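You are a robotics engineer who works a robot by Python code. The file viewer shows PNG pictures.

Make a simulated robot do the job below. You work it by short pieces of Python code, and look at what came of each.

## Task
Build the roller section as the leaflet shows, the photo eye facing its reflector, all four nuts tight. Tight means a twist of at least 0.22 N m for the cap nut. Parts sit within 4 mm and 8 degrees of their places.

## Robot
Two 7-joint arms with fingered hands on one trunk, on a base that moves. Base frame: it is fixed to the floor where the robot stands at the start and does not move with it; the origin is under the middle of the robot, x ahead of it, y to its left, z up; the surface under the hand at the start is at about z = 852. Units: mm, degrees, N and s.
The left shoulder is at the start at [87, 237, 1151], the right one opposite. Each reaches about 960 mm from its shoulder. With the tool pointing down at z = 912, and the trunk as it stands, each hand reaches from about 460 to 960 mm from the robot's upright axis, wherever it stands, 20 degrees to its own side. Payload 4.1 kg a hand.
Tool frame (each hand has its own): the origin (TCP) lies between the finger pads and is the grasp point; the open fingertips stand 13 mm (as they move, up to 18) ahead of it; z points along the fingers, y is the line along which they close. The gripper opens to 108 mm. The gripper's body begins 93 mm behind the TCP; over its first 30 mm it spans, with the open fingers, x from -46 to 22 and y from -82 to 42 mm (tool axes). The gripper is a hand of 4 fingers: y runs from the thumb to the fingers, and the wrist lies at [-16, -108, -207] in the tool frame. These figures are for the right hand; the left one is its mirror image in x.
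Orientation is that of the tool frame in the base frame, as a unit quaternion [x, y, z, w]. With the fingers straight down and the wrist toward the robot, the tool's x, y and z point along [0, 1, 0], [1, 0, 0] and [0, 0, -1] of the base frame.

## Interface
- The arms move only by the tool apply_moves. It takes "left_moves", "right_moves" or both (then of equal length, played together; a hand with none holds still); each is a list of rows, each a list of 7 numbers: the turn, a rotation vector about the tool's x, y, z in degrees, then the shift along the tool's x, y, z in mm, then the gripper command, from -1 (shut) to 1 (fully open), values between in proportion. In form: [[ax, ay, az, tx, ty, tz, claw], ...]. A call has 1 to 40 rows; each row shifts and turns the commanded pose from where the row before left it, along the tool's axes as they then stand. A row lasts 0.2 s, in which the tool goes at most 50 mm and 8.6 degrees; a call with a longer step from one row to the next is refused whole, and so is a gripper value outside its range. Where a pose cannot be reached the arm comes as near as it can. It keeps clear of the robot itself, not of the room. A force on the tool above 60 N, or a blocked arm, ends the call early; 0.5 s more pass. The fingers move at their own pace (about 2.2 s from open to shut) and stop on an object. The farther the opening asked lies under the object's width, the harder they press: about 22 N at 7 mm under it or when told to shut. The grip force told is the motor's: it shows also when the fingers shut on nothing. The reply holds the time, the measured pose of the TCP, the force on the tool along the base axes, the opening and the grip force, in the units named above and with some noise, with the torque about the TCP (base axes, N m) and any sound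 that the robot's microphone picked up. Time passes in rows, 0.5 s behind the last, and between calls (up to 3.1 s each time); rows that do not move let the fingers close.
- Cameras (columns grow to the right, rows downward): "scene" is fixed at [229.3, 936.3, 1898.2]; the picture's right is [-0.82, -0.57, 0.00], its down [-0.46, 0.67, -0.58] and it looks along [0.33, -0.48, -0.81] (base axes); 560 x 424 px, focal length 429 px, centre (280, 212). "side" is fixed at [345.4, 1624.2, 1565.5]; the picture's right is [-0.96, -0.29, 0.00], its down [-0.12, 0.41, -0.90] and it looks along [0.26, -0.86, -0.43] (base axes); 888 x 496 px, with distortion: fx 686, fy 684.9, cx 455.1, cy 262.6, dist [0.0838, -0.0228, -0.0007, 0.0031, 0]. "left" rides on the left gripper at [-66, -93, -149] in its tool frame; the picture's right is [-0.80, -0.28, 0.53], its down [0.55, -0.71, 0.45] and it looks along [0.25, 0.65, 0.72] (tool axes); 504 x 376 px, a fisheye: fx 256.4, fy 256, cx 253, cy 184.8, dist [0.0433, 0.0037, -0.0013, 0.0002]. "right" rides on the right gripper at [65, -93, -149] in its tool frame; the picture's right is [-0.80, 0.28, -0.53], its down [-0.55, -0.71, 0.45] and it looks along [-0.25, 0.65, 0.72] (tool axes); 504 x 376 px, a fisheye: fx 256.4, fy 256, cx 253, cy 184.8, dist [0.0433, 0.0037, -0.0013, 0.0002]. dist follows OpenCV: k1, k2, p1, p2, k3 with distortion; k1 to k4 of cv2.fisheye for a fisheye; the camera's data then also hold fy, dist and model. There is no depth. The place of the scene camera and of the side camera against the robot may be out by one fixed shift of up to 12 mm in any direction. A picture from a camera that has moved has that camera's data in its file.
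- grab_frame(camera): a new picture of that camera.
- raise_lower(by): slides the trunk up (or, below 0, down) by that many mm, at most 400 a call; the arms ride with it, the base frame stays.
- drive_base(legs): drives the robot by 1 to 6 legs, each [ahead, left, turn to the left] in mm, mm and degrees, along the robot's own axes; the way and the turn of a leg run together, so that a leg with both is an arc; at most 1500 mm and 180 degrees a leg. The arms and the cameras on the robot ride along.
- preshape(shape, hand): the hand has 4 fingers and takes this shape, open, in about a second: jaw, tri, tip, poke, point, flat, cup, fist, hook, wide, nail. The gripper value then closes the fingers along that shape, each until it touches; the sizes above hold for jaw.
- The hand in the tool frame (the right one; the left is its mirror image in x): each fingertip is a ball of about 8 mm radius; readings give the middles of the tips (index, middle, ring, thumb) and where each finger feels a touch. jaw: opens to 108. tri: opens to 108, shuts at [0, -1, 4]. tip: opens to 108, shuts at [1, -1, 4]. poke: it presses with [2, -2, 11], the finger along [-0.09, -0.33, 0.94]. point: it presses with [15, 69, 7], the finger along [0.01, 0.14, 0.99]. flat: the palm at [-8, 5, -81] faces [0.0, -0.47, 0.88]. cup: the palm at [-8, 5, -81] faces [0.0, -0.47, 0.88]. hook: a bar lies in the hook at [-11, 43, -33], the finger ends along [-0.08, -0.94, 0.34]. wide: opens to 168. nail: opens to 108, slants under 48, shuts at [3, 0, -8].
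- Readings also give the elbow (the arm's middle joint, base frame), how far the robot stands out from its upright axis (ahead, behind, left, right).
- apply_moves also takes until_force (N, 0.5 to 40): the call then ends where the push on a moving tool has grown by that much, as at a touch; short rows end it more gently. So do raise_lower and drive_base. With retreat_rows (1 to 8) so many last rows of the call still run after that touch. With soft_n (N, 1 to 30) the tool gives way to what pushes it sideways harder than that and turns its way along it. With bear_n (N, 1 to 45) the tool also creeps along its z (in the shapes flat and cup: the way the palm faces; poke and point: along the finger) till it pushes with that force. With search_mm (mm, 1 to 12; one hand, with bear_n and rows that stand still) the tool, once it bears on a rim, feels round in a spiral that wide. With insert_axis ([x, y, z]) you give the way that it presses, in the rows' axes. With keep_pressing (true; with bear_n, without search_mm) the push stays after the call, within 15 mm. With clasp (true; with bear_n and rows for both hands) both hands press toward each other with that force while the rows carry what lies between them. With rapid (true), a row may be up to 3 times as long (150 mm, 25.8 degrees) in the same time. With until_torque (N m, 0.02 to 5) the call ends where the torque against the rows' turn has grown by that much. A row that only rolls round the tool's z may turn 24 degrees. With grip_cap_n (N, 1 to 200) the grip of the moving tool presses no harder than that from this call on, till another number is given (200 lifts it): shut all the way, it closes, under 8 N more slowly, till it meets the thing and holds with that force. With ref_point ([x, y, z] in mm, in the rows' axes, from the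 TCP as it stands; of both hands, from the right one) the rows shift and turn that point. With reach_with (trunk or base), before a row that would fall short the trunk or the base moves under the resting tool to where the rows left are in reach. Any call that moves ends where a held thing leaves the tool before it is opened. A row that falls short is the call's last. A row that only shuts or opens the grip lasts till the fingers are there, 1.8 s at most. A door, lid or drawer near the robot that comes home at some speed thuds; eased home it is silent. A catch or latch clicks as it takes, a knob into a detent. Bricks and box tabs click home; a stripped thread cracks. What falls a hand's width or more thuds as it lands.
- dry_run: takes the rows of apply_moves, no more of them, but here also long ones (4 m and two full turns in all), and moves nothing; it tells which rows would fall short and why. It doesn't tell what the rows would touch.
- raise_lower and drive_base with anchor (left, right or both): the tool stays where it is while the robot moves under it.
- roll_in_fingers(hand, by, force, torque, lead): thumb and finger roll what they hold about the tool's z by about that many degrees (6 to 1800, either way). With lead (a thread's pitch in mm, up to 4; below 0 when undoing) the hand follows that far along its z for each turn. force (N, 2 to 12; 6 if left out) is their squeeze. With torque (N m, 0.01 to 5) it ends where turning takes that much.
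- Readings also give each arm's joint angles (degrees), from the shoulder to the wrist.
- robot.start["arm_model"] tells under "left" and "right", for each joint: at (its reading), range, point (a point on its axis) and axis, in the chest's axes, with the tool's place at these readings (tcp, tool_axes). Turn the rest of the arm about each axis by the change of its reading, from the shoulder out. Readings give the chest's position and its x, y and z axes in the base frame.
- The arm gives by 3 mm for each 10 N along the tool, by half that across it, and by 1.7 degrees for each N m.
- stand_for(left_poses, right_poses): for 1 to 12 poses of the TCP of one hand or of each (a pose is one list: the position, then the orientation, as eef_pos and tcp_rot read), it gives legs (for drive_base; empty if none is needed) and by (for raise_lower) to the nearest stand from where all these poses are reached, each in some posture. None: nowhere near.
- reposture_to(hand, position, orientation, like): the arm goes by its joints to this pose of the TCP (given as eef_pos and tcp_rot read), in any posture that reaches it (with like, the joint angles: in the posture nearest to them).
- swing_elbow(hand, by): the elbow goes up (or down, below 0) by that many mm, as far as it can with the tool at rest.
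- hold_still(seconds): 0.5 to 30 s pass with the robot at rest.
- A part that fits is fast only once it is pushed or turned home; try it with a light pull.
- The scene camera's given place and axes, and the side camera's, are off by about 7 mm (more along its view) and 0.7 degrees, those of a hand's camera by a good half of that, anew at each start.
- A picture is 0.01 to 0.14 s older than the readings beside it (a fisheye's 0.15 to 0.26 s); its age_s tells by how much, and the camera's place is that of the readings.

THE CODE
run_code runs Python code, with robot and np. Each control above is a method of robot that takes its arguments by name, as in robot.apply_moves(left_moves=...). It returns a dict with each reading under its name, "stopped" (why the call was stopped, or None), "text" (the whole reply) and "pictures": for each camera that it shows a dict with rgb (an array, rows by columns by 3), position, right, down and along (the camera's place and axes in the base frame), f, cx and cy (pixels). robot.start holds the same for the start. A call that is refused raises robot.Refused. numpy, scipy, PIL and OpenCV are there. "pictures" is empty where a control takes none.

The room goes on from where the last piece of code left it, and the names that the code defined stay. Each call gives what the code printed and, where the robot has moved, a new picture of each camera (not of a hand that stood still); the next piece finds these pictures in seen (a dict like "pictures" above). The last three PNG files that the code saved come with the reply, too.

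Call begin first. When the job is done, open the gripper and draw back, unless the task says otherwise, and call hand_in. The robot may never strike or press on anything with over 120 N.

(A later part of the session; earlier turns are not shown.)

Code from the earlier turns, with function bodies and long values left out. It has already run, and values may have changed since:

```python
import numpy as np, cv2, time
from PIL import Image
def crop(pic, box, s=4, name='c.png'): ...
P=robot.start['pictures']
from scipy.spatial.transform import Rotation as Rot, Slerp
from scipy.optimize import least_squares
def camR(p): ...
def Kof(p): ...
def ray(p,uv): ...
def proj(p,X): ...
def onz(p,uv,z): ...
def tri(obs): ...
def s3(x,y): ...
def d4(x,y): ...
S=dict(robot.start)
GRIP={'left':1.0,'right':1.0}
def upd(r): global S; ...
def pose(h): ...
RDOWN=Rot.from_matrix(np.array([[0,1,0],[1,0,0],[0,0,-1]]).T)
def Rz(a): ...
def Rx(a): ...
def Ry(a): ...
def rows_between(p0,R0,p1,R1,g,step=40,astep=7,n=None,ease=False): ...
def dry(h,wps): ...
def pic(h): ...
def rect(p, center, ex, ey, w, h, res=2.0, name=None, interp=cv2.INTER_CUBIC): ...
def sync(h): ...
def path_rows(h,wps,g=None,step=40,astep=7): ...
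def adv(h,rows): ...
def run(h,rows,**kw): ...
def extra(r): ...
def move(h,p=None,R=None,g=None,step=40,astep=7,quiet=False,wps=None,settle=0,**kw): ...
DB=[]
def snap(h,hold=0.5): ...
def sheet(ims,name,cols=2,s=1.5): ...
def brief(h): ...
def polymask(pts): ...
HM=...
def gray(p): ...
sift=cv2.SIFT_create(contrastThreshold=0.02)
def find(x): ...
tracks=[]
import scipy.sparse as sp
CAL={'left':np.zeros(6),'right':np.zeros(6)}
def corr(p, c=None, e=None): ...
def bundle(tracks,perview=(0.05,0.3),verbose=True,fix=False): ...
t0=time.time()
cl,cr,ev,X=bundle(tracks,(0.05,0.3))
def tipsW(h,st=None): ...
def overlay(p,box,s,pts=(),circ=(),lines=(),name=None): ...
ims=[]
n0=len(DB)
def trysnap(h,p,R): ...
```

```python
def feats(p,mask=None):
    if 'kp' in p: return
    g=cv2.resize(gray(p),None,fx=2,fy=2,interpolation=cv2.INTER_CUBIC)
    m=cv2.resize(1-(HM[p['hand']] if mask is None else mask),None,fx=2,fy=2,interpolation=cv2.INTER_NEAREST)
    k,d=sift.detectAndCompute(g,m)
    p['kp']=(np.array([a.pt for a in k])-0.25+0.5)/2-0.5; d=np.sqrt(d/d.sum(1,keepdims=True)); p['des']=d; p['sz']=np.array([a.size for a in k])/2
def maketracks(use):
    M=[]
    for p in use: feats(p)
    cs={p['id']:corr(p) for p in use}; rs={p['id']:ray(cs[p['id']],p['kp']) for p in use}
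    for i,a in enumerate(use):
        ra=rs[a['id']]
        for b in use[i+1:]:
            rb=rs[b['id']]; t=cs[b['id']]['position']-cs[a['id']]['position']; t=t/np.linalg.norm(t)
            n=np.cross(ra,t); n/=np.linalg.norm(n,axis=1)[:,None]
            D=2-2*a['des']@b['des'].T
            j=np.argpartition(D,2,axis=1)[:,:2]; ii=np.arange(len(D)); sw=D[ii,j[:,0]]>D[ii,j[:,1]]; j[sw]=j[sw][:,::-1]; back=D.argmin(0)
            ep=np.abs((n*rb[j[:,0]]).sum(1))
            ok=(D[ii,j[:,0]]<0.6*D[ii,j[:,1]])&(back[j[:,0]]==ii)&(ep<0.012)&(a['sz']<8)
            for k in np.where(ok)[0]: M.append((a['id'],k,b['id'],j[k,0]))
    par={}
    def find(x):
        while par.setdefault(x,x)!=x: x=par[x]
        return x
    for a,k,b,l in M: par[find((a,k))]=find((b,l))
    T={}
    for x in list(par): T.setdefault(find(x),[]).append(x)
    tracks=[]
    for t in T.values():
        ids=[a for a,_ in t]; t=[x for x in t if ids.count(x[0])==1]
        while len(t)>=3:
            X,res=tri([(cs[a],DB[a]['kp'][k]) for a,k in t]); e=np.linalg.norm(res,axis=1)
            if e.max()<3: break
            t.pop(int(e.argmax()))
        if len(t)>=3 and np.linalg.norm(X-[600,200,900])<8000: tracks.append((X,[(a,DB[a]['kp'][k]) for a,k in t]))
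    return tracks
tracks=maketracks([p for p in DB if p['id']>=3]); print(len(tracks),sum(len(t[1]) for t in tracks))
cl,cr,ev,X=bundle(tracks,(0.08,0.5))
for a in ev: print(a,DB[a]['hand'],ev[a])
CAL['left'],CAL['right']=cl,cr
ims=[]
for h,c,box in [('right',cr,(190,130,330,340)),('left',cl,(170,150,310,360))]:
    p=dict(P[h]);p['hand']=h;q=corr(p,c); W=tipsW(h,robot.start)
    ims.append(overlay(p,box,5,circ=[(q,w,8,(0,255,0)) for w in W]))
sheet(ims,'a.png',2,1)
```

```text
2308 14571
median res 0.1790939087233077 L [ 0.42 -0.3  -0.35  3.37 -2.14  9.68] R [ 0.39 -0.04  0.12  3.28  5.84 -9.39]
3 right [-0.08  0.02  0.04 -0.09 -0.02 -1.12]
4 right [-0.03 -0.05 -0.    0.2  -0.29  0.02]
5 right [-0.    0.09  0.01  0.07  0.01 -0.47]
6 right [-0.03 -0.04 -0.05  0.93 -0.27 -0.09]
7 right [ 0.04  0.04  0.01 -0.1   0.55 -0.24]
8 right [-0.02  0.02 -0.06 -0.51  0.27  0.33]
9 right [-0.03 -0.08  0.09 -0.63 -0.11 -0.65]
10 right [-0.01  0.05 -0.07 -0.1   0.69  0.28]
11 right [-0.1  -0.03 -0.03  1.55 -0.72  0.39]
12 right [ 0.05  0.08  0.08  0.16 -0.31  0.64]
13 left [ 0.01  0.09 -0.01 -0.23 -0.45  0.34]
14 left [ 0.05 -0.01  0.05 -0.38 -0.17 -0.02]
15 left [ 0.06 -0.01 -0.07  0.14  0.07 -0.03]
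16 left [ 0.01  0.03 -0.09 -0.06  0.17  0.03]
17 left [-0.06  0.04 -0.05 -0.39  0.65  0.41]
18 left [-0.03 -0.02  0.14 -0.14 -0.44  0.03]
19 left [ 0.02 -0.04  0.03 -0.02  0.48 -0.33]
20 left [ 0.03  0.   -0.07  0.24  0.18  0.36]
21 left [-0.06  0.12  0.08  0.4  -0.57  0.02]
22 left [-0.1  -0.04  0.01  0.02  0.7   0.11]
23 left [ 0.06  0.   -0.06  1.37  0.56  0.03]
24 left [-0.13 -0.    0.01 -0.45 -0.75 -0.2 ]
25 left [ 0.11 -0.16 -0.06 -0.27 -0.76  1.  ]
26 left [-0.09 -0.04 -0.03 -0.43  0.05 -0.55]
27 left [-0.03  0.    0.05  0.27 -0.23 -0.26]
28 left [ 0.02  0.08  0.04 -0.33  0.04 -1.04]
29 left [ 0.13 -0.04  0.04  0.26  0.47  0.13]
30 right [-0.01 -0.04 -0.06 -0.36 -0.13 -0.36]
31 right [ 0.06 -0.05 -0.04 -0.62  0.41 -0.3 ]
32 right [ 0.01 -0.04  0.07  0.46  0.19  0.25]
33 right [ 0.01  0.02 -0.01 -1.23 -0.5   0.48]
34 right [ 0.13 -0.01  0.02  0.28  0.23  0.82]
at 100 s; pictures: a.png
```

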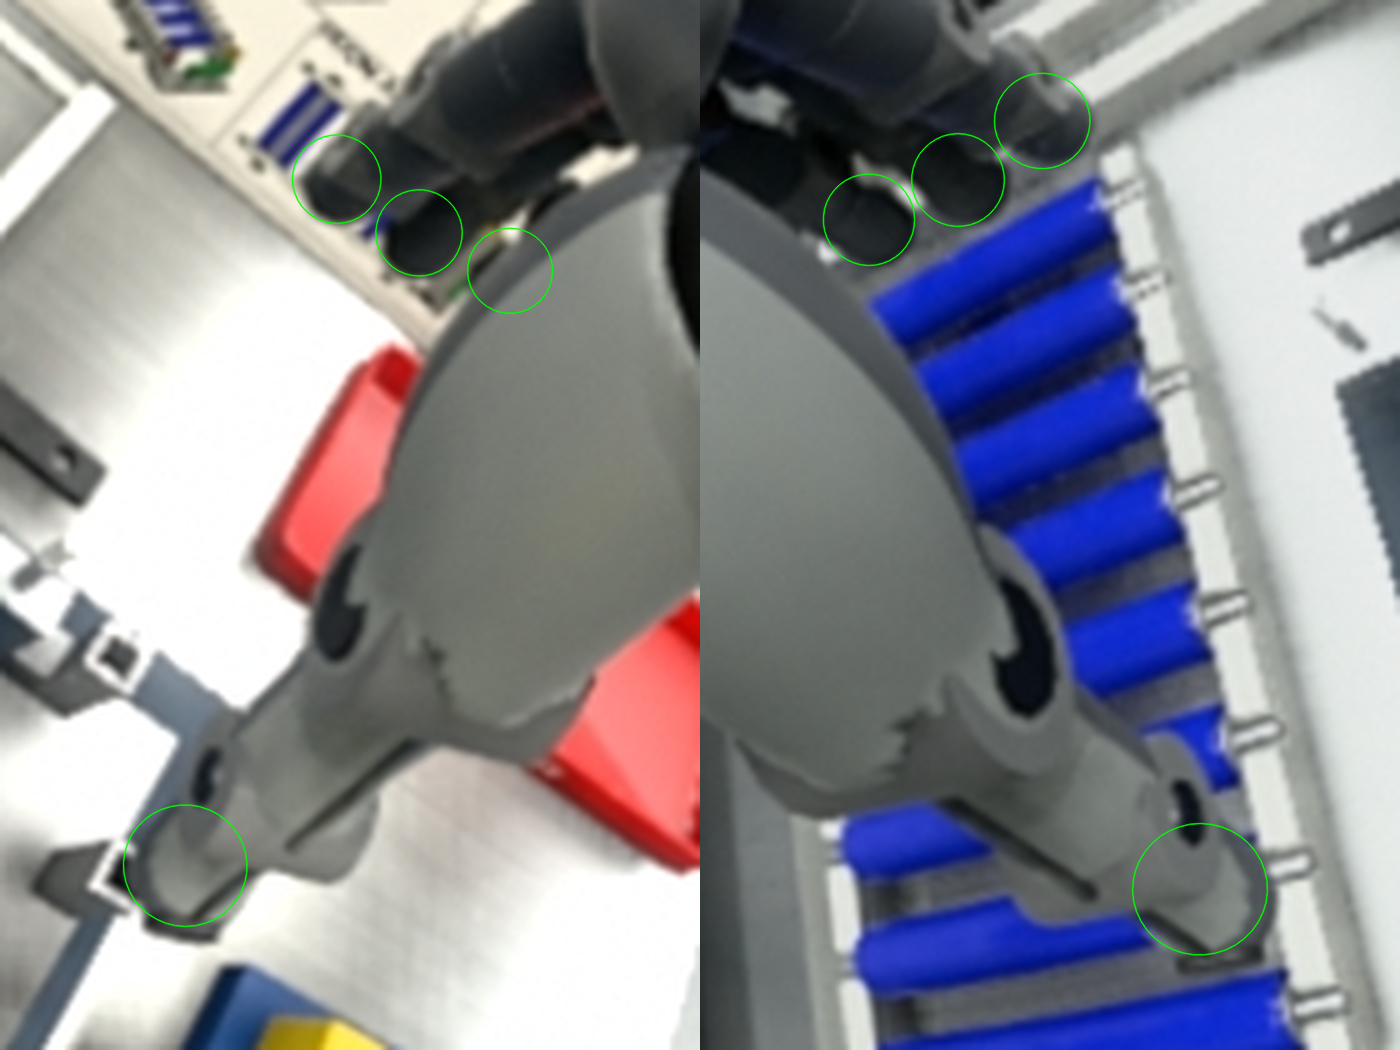

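```python
EV=dict(ev)
def C(i): return corr(DB[i],None,EV.get(i))
def z25(x,y): return (x/2.5-.3,y/2.5-.3)
pts={'sock far':[(4,233,750),(5,266,290),(6,341,154)],'sock midfar':[(4,255,912),(5,250,402),(6,322,268)],'sock midnear':[(5,127,552),(6,194,428)],'stud FR top':[(4,141,689),(5,216,191),(6,284,56)],'mat FR':[(4,376,753),(5,370,373),(6,454,236)],'mat NR':[(5,80,792),(6,152,659)],'blk hole R':[(4,229,590),(5,272,237),(6,350,98)],'plate FR':[(4,332,789),(5,330,383),(6,411,248)],'pad NL':[(5,178,808),(6,243,680)],'eye led':[(5,403,534),(6,479,406)]}
for k,v in pts.items(): print(k,tri([(C(i),z25(x,y)) for i,x,y in v]))
```

```text
sock far (array([ 619.3 , -116.44,  914.71]), [[1.0, -0.0], [-0.3, 0.1], [-0.5, -0.2]])
sock midfar (array([ 552.7 , -147.33,  912.04]), [[-0.4, 0.1], [0.1, -0.3], [0.3, 0.3]])
sock midnear (array([ 449.96, -139.75,  928.14]), [[0.2, 0.4], [-0.2, -0.4]])
stud FR top (array([623.07, -75.05, 963.32]), [[-0.3, -0.0], [0.2, 0.6], [-0.0, -0.6]])
mat FR (array([ 649.94, -188.95,  850.04]), [[0.2, -0.0], [0.1, -0.3], [-0.3, 0.3]])
mat NR (array([ 343.99, -147.09,  842.92]), [[0.1, 0.1], [-0.1, -0.1]])
blk hole R (array([698.22, -77.79, 870.41]), [[-0.1, -0.0], [0.0, -0.1], [0.0, 0.1]])
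plate FR (array([ 621.38, -170.65,  858.47]), [[0.2, -0.0], [0.1, 0.0], [-0.3, -0.0]])
pad NL (array([ 362.05, -201.4 ,  899.19]), [[0.4, 0.3], [-0.4, -0.3]])
eye led (array([ 528.28, -250.78,  903.53]), [[0.0, 0.0], [-0.0, -0.0]])
at 100 s; pictures: none, as the robot has not moved
```

```python
TH=-7.5
def B(u,v=None,z=None):
    a=np.array(u,float) if v is None else np.array([u,v,z],float)
    return Rz(TH).apply(a)
def Tb(X): return Rz(-TH).apply(np.array(X,float))
def ortho(p,u0,u1,v0,v1,z,res=3,grid=20,name=None,label=None,marks=(),gain=None):
    # picture: up=+u, left=+v
    c=B((u0+u1)/2,(v0+v1)/2,z)
    im=rect(p,c,B(0,-1,0),B(-1,0,0),v1-v0,u1-u0,res).copy()
    if gain: im=(255*(im/255.)**gain).astype(np.uint8)
    H,W=im.shape[:2]
    if grid:
        for u in np.arange(np.ceil(u0/grid)*grid,u1,grid):
            y=int(round((u1-u)*res-.5)); cv2.line(im,(0,y),(8,y),(255,0,0),1); cv2.putText(im,f'{u:.0f}',(9,y+4),0,0.4,(255,0,0),1,cv2.LINE_AA)
            for v in np.arange(np.ceil(v0/grid)*grid,v1,grid):
                x=int(round((v1-v)*res-.5)); cv2.circle(im,(x,y),1,(255,0,0),-1)
        for k,v in enumerate(np.arange(np.ceil(v0/grid)*grid,v1,grid)):
            x=int(round((v1-v)*res-.5)); cv2.line(im,(x,0),(x,8),(255,0,0),1)
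            if grid*res>=36 or k%2==0: cv2.putText(im,f'{v:.0f}',(x-12,20),0,0.4,(255,0,0),1,cv2.LINE_AA)
    for m in marks:
        m=np.array(m,float)
        if m.ndim==1:
            xy=(int(round(((v1-m[1])*res-.5)*8)),int(round(((u1-m[0])*res-.5)*8)))
            cv2.circle(im,xy,int(m[2]*res*8),(0,255,0),1,cv2.LINE_AA,3)
        else:
            q=np.c_[(v1-m[:,1])*res-.5,(u1-m[:,0])*res-.5]
            cv2.polylines(im,[np.round(q*8).astype(np.int32)],False,(0,255,0),1,cv2.LINE_AA,3)
    if label is not None: cv2.putText(im,str(label),(W-40,H-8),0,0.6,(255,255,0),2)
    if name: Image.fromarray(im).save(name)
    return im
sheet([ortho(C(i),380,720,-130,600,910,2,label=i,gain=1.5) for i in (11,12,13)],'a.png',1,1)
```

```text
at 100 s; pictures: none, as the robot has not moved
```

View /workdir/runs/start0/a.png

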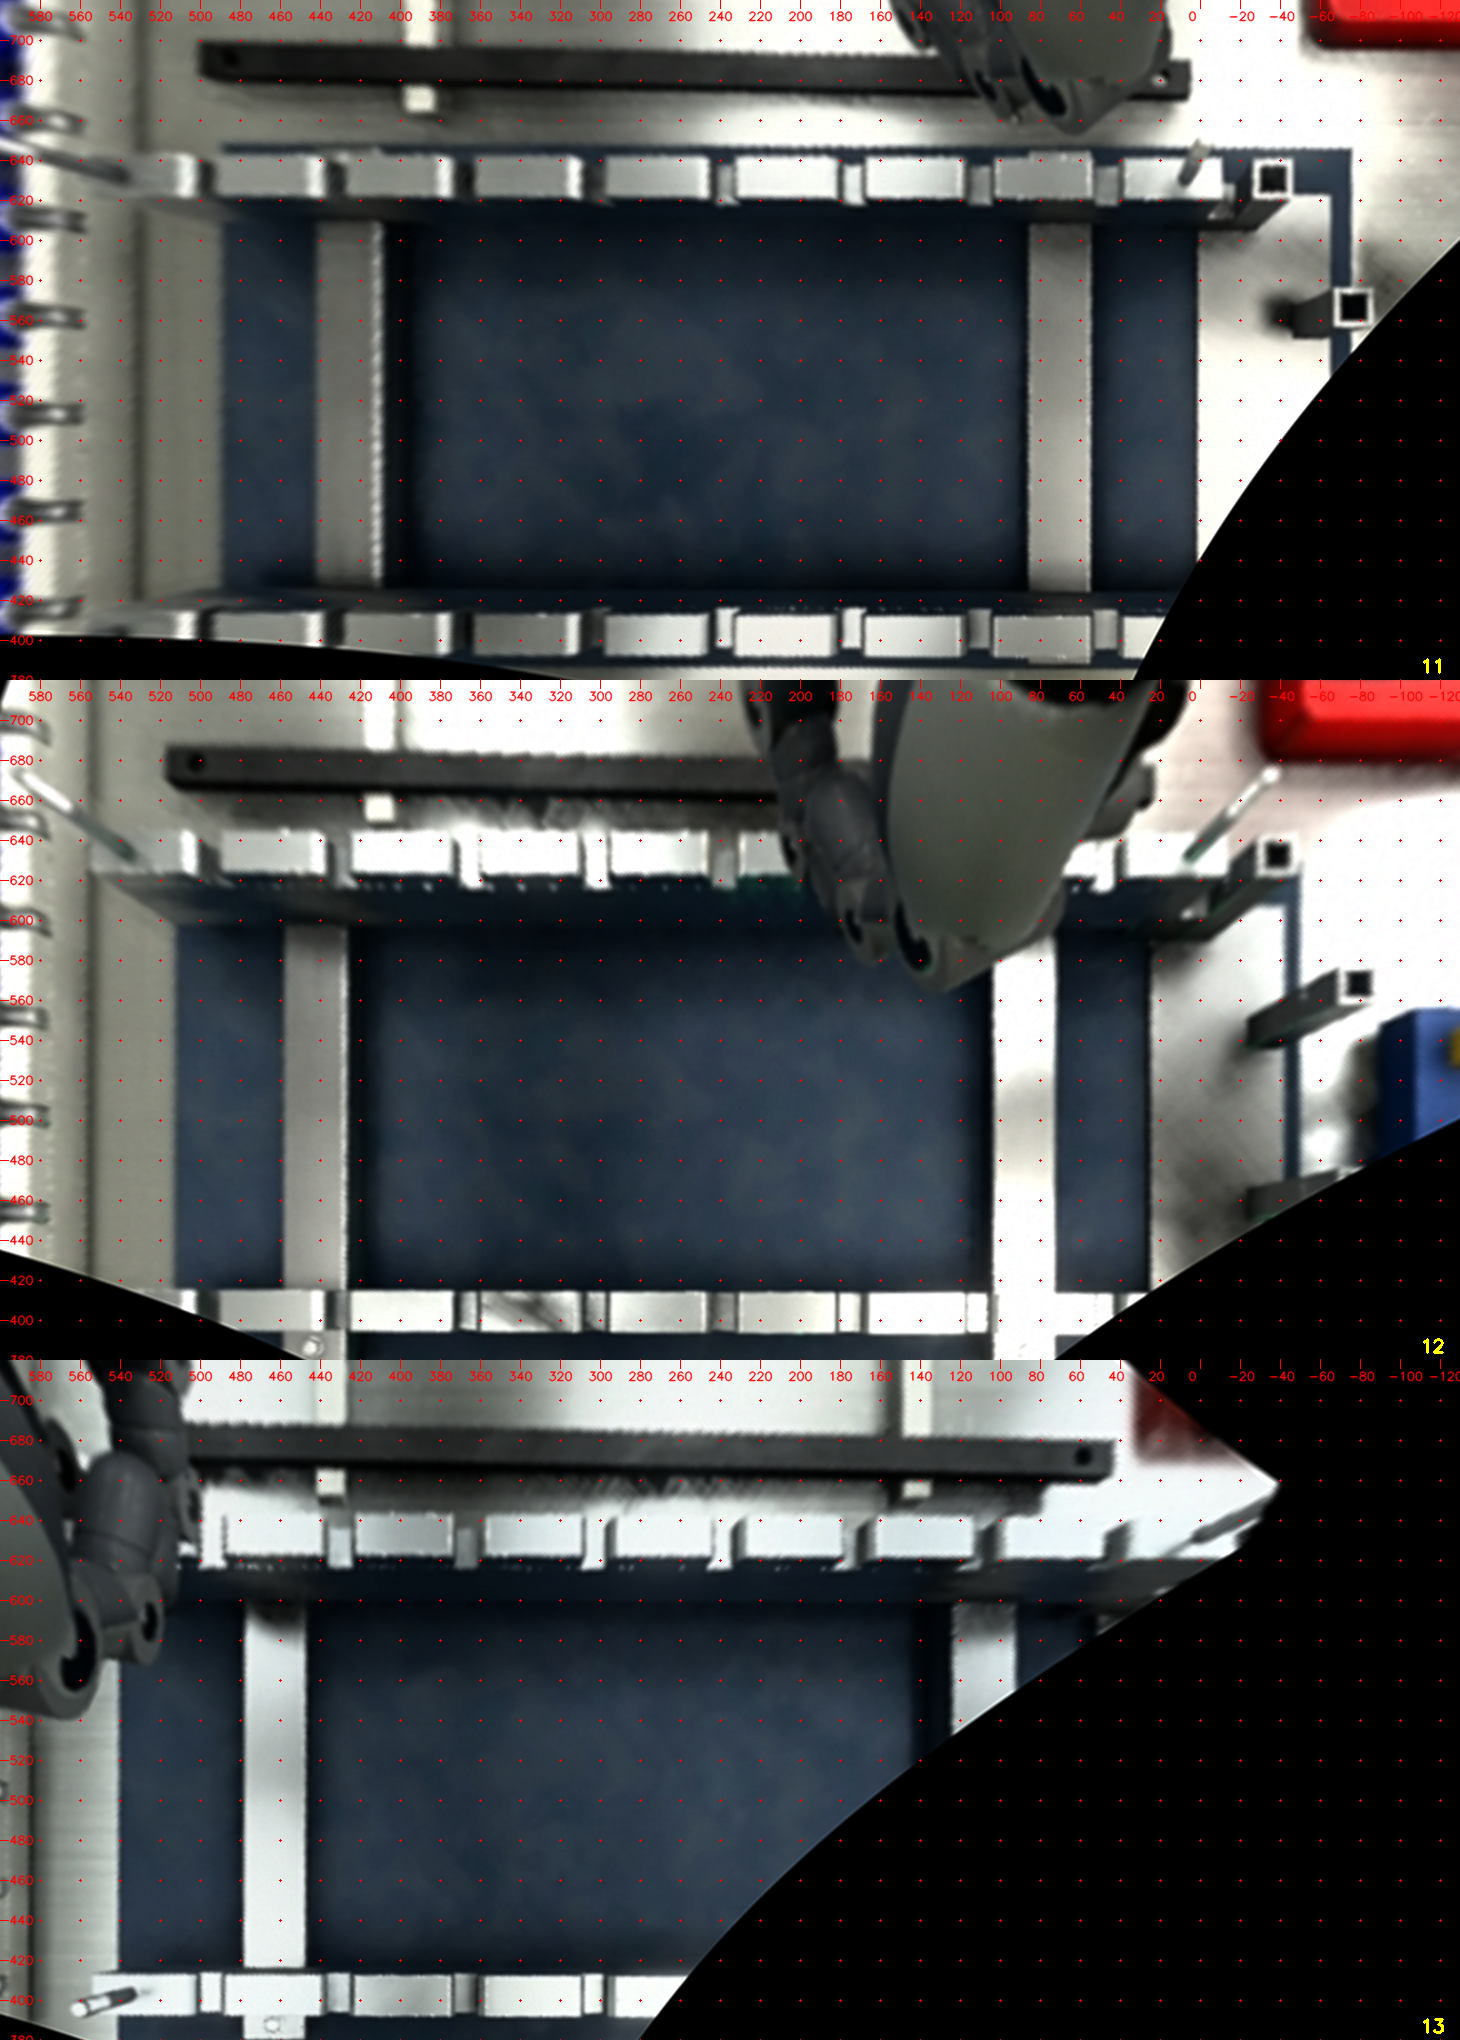

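```python
def visible(i,X,margin=0):
    q=C(i); uv=proj(q,X); x,y=int(round(uv[0])),int(round(uv[1]))
    return 0<=x<504 and 0<=y<376 and not HM[DB[i]['hand']][y,x] and (np.array(X)-q['position'])@q['along']>0
def bestviews(X,n=6,ids=None):
    c=[(np.linalg.norm(C(i)['position']-X),i) for i in (ids or range(3,len(DB))) if visible(i,X)]
    return [i for _,i in sorted(c)[:n]]
def multi(u,v,z,w=40,h=None,res=6,n=6,ids=None,name='a.png',marks=(),cols=3,grid=10,gain=1.5):
    h=h or w
    ids=ids or bestviews(B(u,v,z),n)
    print(name,[(i,np.round(Tb(C(i)['position']))) for i in ids])
    sheet([ortho(C(i),u-h,u+h,v-w,v+w,z,res,grid,label=i,marks=marks,gain=gain) for i in ids],name,cols,1)
multi(630,10,912,60,30,4,name='a.png')
multi(404,10,912,60,30,4,name='b.png')
multi(404,500,912,60,30,4,name='c.png')
```

```text
a.png [(31, array([ 575.,   77., 1216.])), (30, array([ 537., -101., 1199.])), (9, array([ 529.,   18., 1221.])), (4, array([ 617.,  -46., 1235.])), (11, array([ 516.,   67., 1230.])), (32, array([ 581.,  -55., 1266.]))]
b.png [(10, array([ 385.,   65., 1205.])), (8, array([ 428., -155., 1195.])), (7, array([ 401., -147., 1201.])), (9, array([ 529.,   18., 1221.])), (22, array([ 359.,  357., 1212.])), (33, array([ 734.,   37., 1334.]))]
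c.png [(14, array([ 381.,  554., 1206.])), (23, array([ 440.,  577., 1215.])), (13, array([ 442.,  402., 1214.]))]
at 100 s; pictures: a.png, b.png, c.png
```

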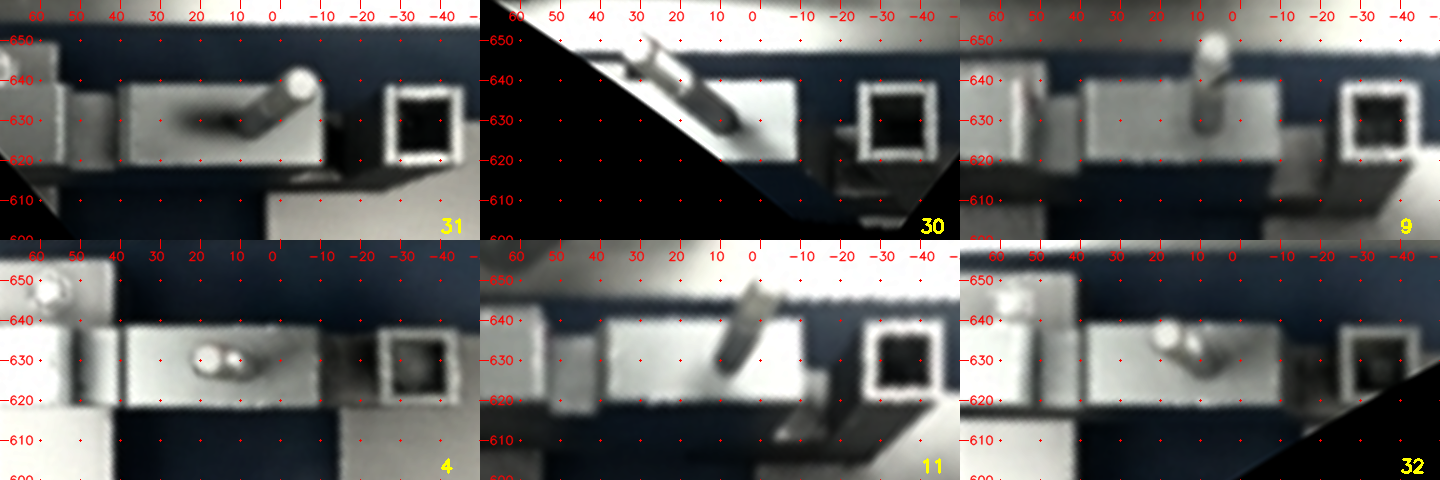

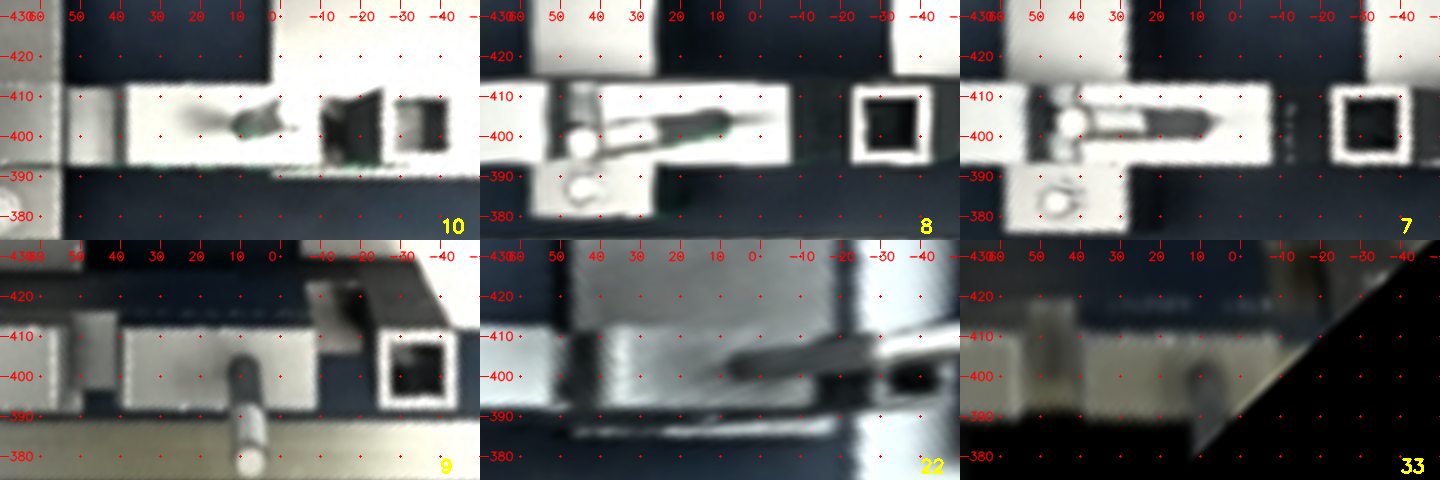

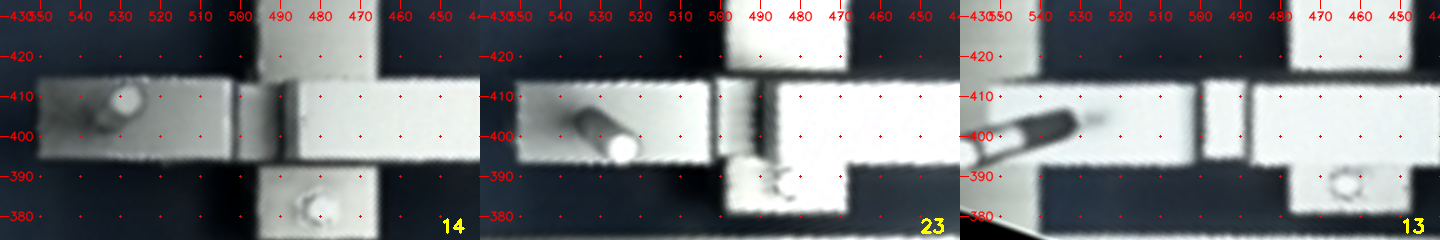

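```python
TH=-7.7
UN,UF,VC=402.7,628.7,272.6
SL=[VC+224-64*i for i in range(8)]
def box(u0,u1,v0,v1): return [[u0,v0],[u0,v1],[u1,v1],[u1,v0],[u0,v0]]
def fm():
    m=[]
    for u in (UN,UF):
        m.append(box(u-10,u+10,VC-280,VC+280))
        for s in SL: m.append(box(u-10,u+10,s-7,s+7))
        for s in (-262,262): m.append([u,VC+s,3])
    return m
multi(630,500,915,60,25,4,marks=fm(),name='a.png',n=9)
sheet([ortho(C(i),380,660,-60,570,915,2.4,label=i,gain=1.5,marks=fm(),grid=0) for i in (11,21)],'b.png',1,1)
sheet([ortho(C(i),380,900,540,860,885,2.2,label=i,gain=1.0) for i in (15,16)],'c.png',2,1)
```

```text
a.png [(17, array([ 653.,  514., 1210.])), (20, array([ 486.,  362., 1222.])), (14, array([ 379.,  555., 1206.])), (26, array([ 552.,  234., 1204.])), (24, array([ 489.,  724., 1215.])), (12, array([ 411.,  226., 1222.])), (21, array([ 443.,  180., 1209.])), (15, array([ 352.,  756., 1216.])), (28, array([ 706.,  232., 1316.]))]
at 100 s; pictures: a.png, b.png, c.png
```

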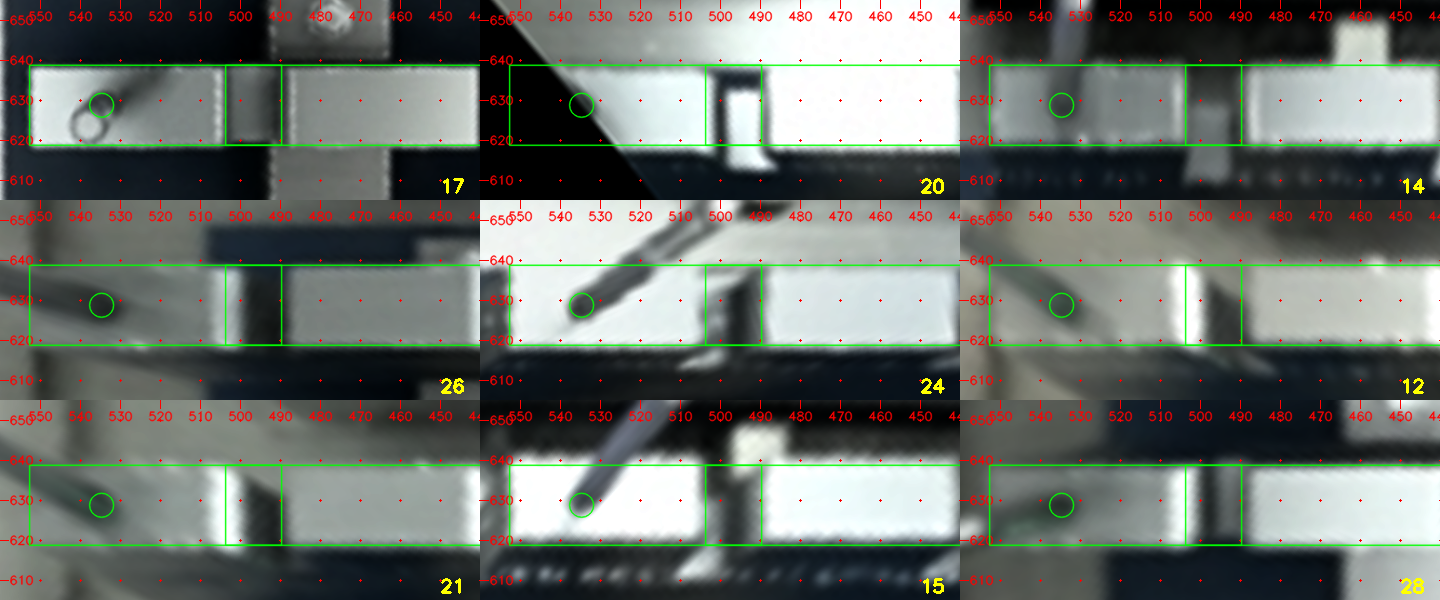

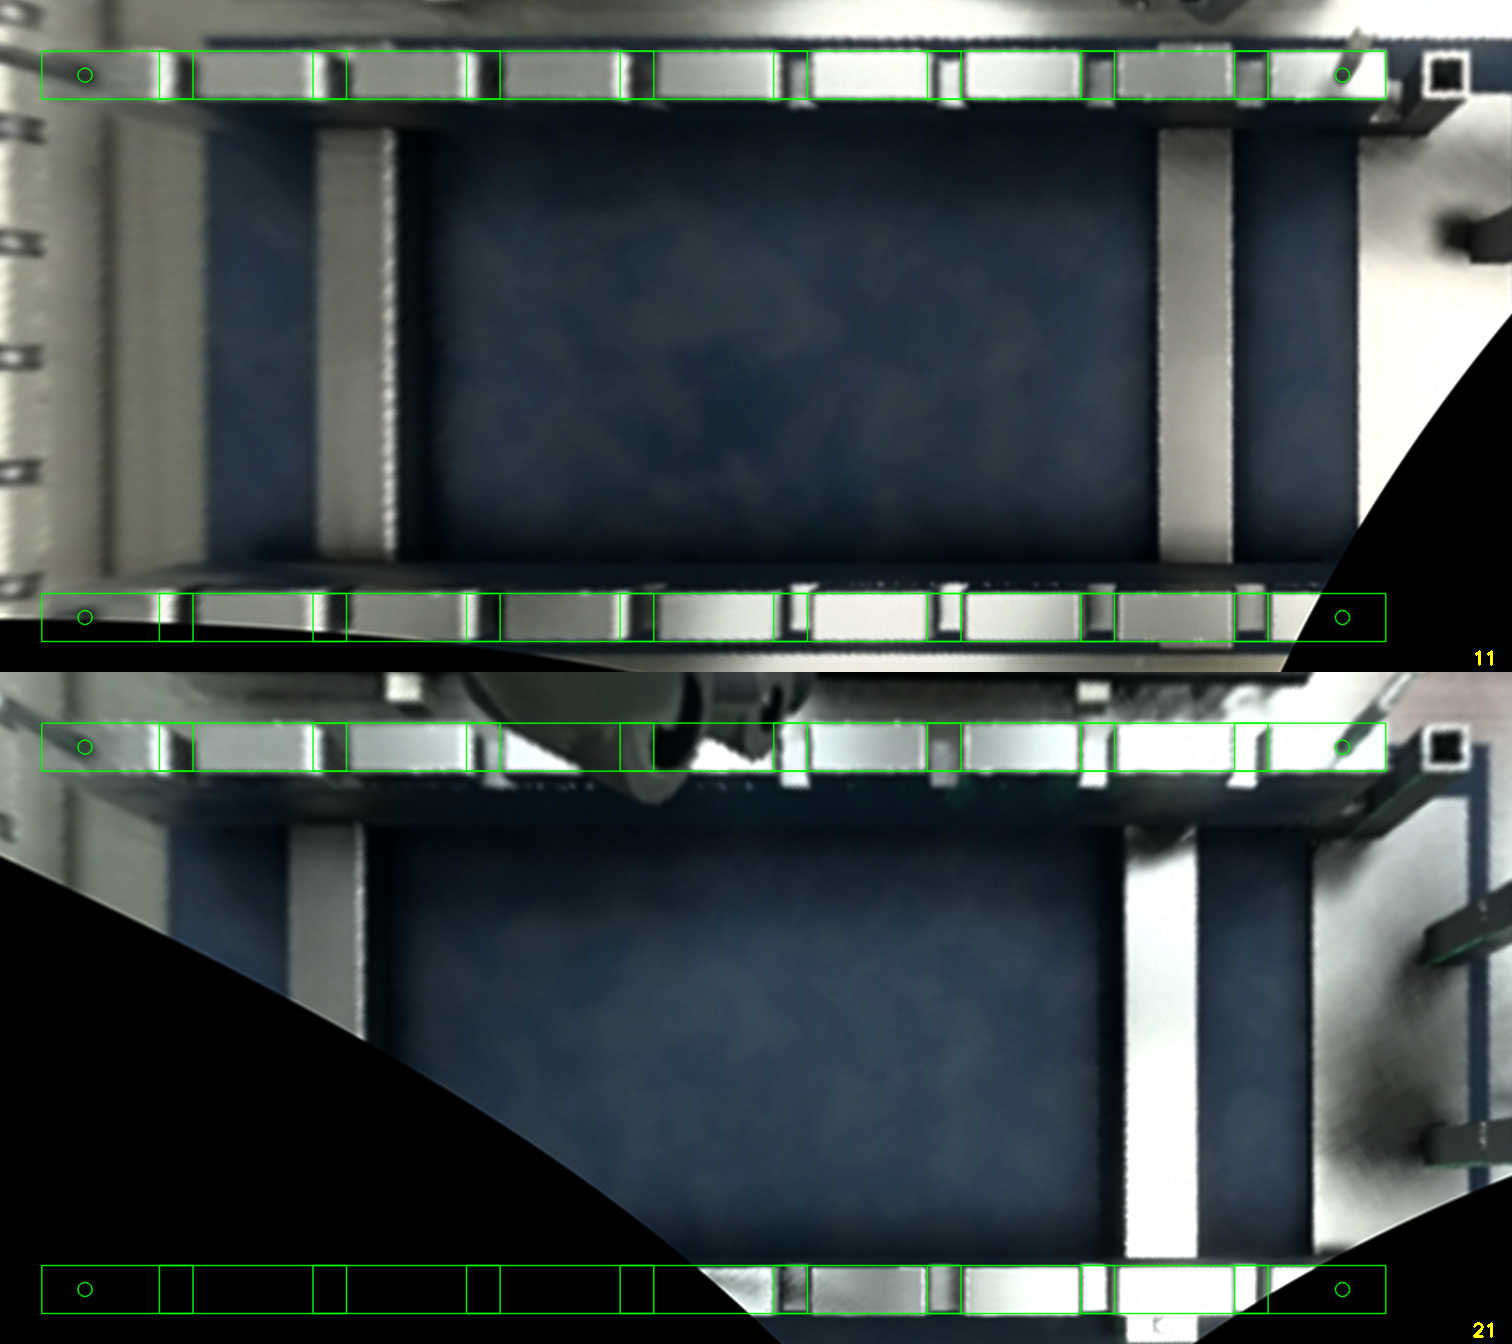

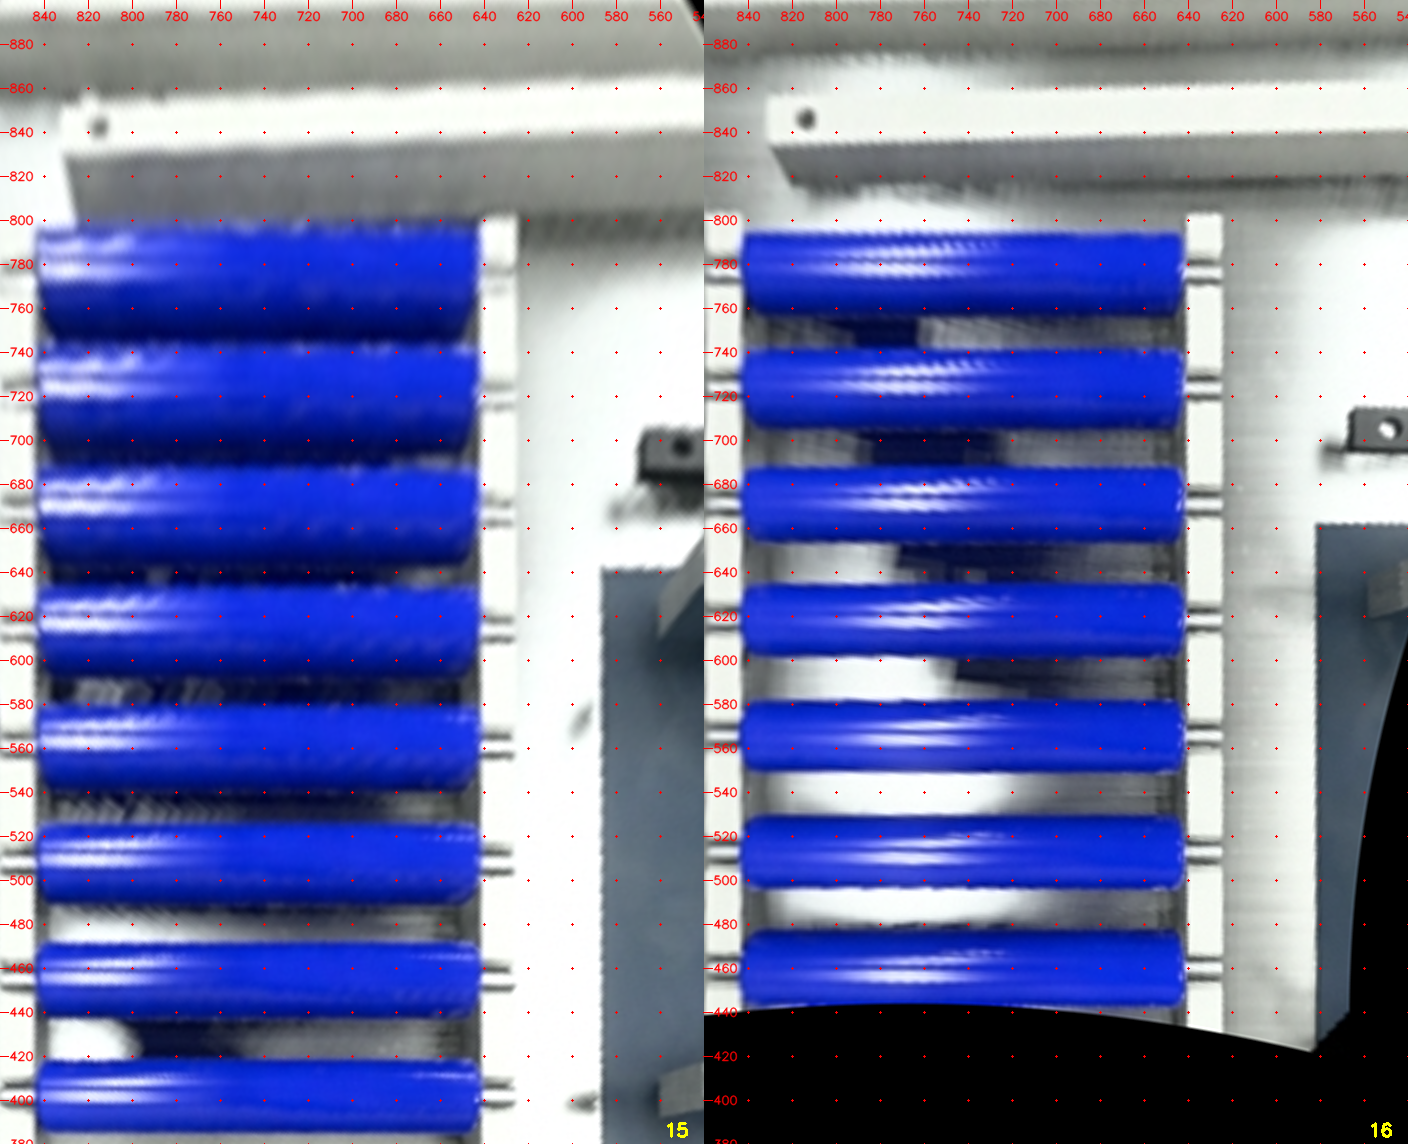

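```python
from scipy import ndimage as ndi
def blue(p):
    a=np.asarray(p['rgb']).astype(float); return (a[...,2]-(a[...,0]+a[...,1])/2)
def blue_edges(q,mask=None,thr=55):
    b=blue(q); b2=cv2.resize(b,None,fx=3,fy=3,interpolation=cv2.INTER_CUBIC)
    m=(b2>thr).astype(np.uint8); m=ndi.binary_fill_holes(m).astype(np.uint8) if False else m
    cs,_=cv2.findContours(m,cv2.RETR_EXTERNAL,cv2.CHAIN_APPROX_NONE)
    pts=np.concatenate([c.reshape(-1,2) for c in cs if len(c)>150])[::3]; pts=(pts+.5)/3-.5
    if mask is not None: pts=pts[mask[np.clip(np.round(pts[:,1]).astype(int),0,375),np.clip(np.round(pts[:,0]).astype(int),0,503)]==0]
    return pts
E=[]
for i in (13,14,15,16,17,23,24):
    q=C(i); pts=blue_edges(q,HM['left']); d=Tb(ray(q,pts)); o=Tb(q['position'])
    X=o+d*((882-o[2])/d[:,2])[:,None]
    k=(X[:,1]>665)&(X[:,1]<820)&(X[:,0]>370)&(X[:,0]<810)&(d[:,2]<-0.72)
    E.append((np.tile(o,(k.sum(),1)),d[k])); print(i,k.sum(),end='; ')
O=np.concatenate([e[0] for e in E]);D=np.concatenate([e[1] for e in E])
def rres(x):
    u0,pt,z,R,yaw,sl=x; ax=np.array([-np.sin(np.radians(yaw)),np.cos(np.radians(yaw)),0]); n=np.cross(D,ax); n/=np.linalg.norm(n,axis=1)[:,None]
    ds=np.array([np.abs(((np.array([u0+pt*j,743,z+sl*j])-O)*n).sum(1)) for j in range(8)])
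    return ds.min(0)-R
s=least_squares(rres,[403,53,882,16,0,0],loss='cauchy',f_scale=0.7); print(s.x,np.median(np.abs(s.fun)))
u0,pt,zr=s.x[:3]
multi(u0+pt*1,743,zr,130,45,3.5,ids=[15,14,23,24],cols=1,name='a.png',marks=[box(u0+pt*j-16,u0+pt*j+16,643,843) for j in range(3)],gain=1)
```

```text
13 141; 14 289; 15 847; 16 1472; 17 438; 23 668; 24 1100; [401.76  54.02 878.07  17.47  -0.33  -0.26] 0.872195606891367
a.png [(15, array([ 352.,  756., 1216.])), (14, array([ 379.,  555., 1206.])), (23, array([ 438.,  578., 1215.])), (24, array([ 489.,  724., 1215.]))]
at 100 s; pictures: a.png
```

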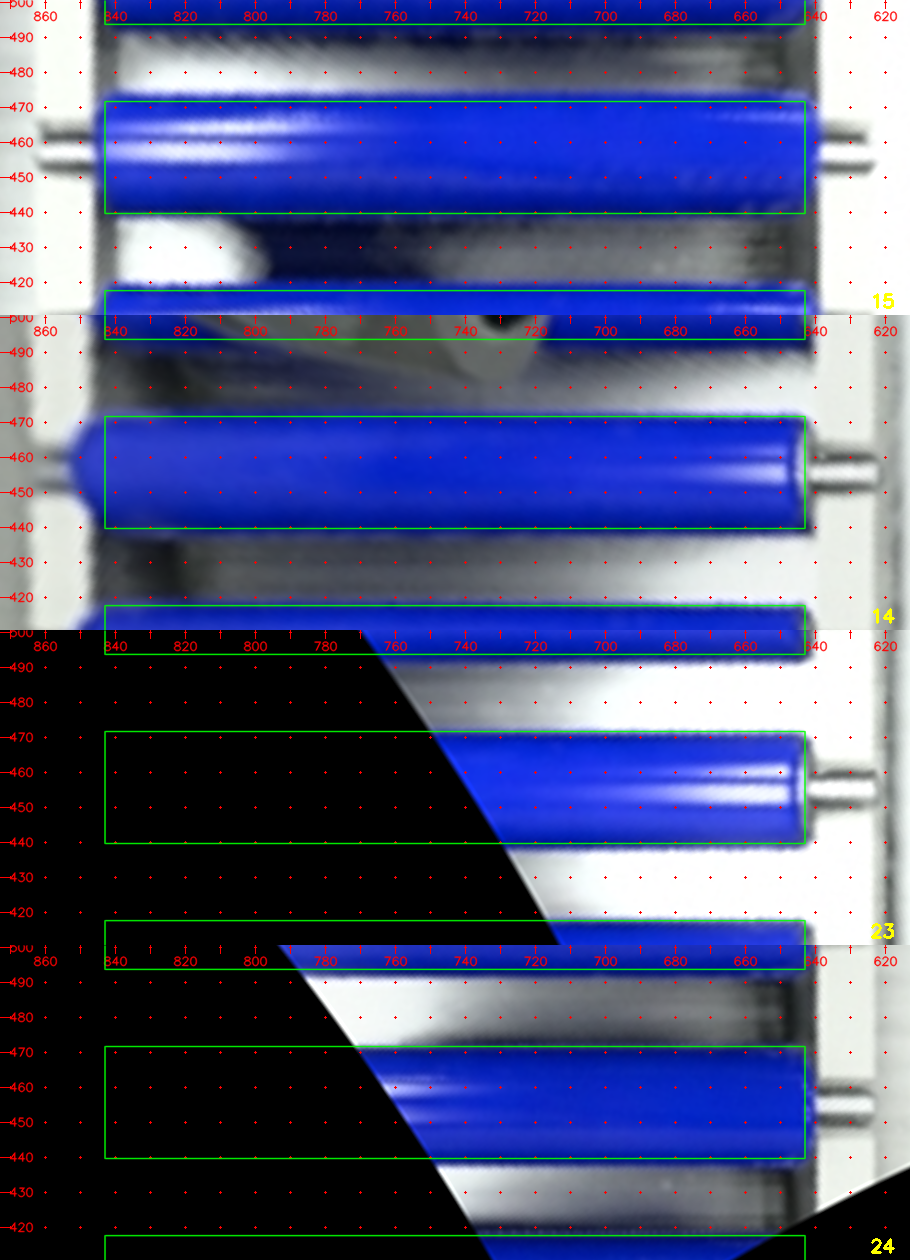

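```python
def G(gap): return float(np.clip(-1+2*gap/108,-1,1))
def TR(yaw=0,tilt=0,roll=0): return Rz(TH+yaw)*Ry(tilt)*Rx(roll)*RDOWN
def grip(h,g,n=1,**kw):
    r=run(h,[[0,0,0,0,0,0,float(g)]]*n,**kw); print(brief(h),S[h+'_fingertips'],extra(r)); return r
upd(robot.preshape(shape='jaw',hand='left')); GRIP['left']=1
move('left',B(520,350,1130),TR(),g=G(38))
grip('left',G(38),3)
move('right',B(600,20,1090),TR(25,-15,25))
a=snap('right'); q=corr(a)
W=tipsW('left'); c=pose('left')[0]
im=rect(q,c+[0,0,50],B(1,0,0),[0,0,-1],220,200,5).copy()
def f(u,z): return (int((u+110)*5),int((150-z)*5))
for du in (-54,0,54): cv2.circle(im,f(du,-2),16*5,(0,255,0),1)
Image.fromarray(im).save('a.png')
```

```text
left t=102.4 pos=[ 561.1  275.3 1131.8] eul=[ 0.33 -0.14 -7.7 ] F=[-0.6, 0.6, 0.3] T=[0.01, 0.02, -0.03] gap=39.7 gf=0.0 elb=[ 286.  565. 1185.] stop=None 
left t=103.2 pos=[ 561.3  275.4 1131.8] eul=[ 0.26 -0.23 -7.7 ] F=[-0.6, -0.6, -0.1] T=[-0.01, 0.0, -0.01] gap=37.3 gf=0.0 elb=[ 286.  562. 1186.] stop=None [[-9.1, 26.6, 5.3], [9.9, 27.0, 4.0], [26.5, 27.2, -0.2], [1.6, -27.3, 3.2]] 
right t=105.5 pos=[ 598.6  -61.8 1092.3] eul=[ 25.3  -14.89  16.83] F=[-0.4, 0.0, 0.2] T=[0.03, -0.01, -0.01] gap=0.0 gf=0.0 elb=[ 354. -508. 1213.] stop=None
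at 106 s; pictures: scene, right, left, side, a.png
```

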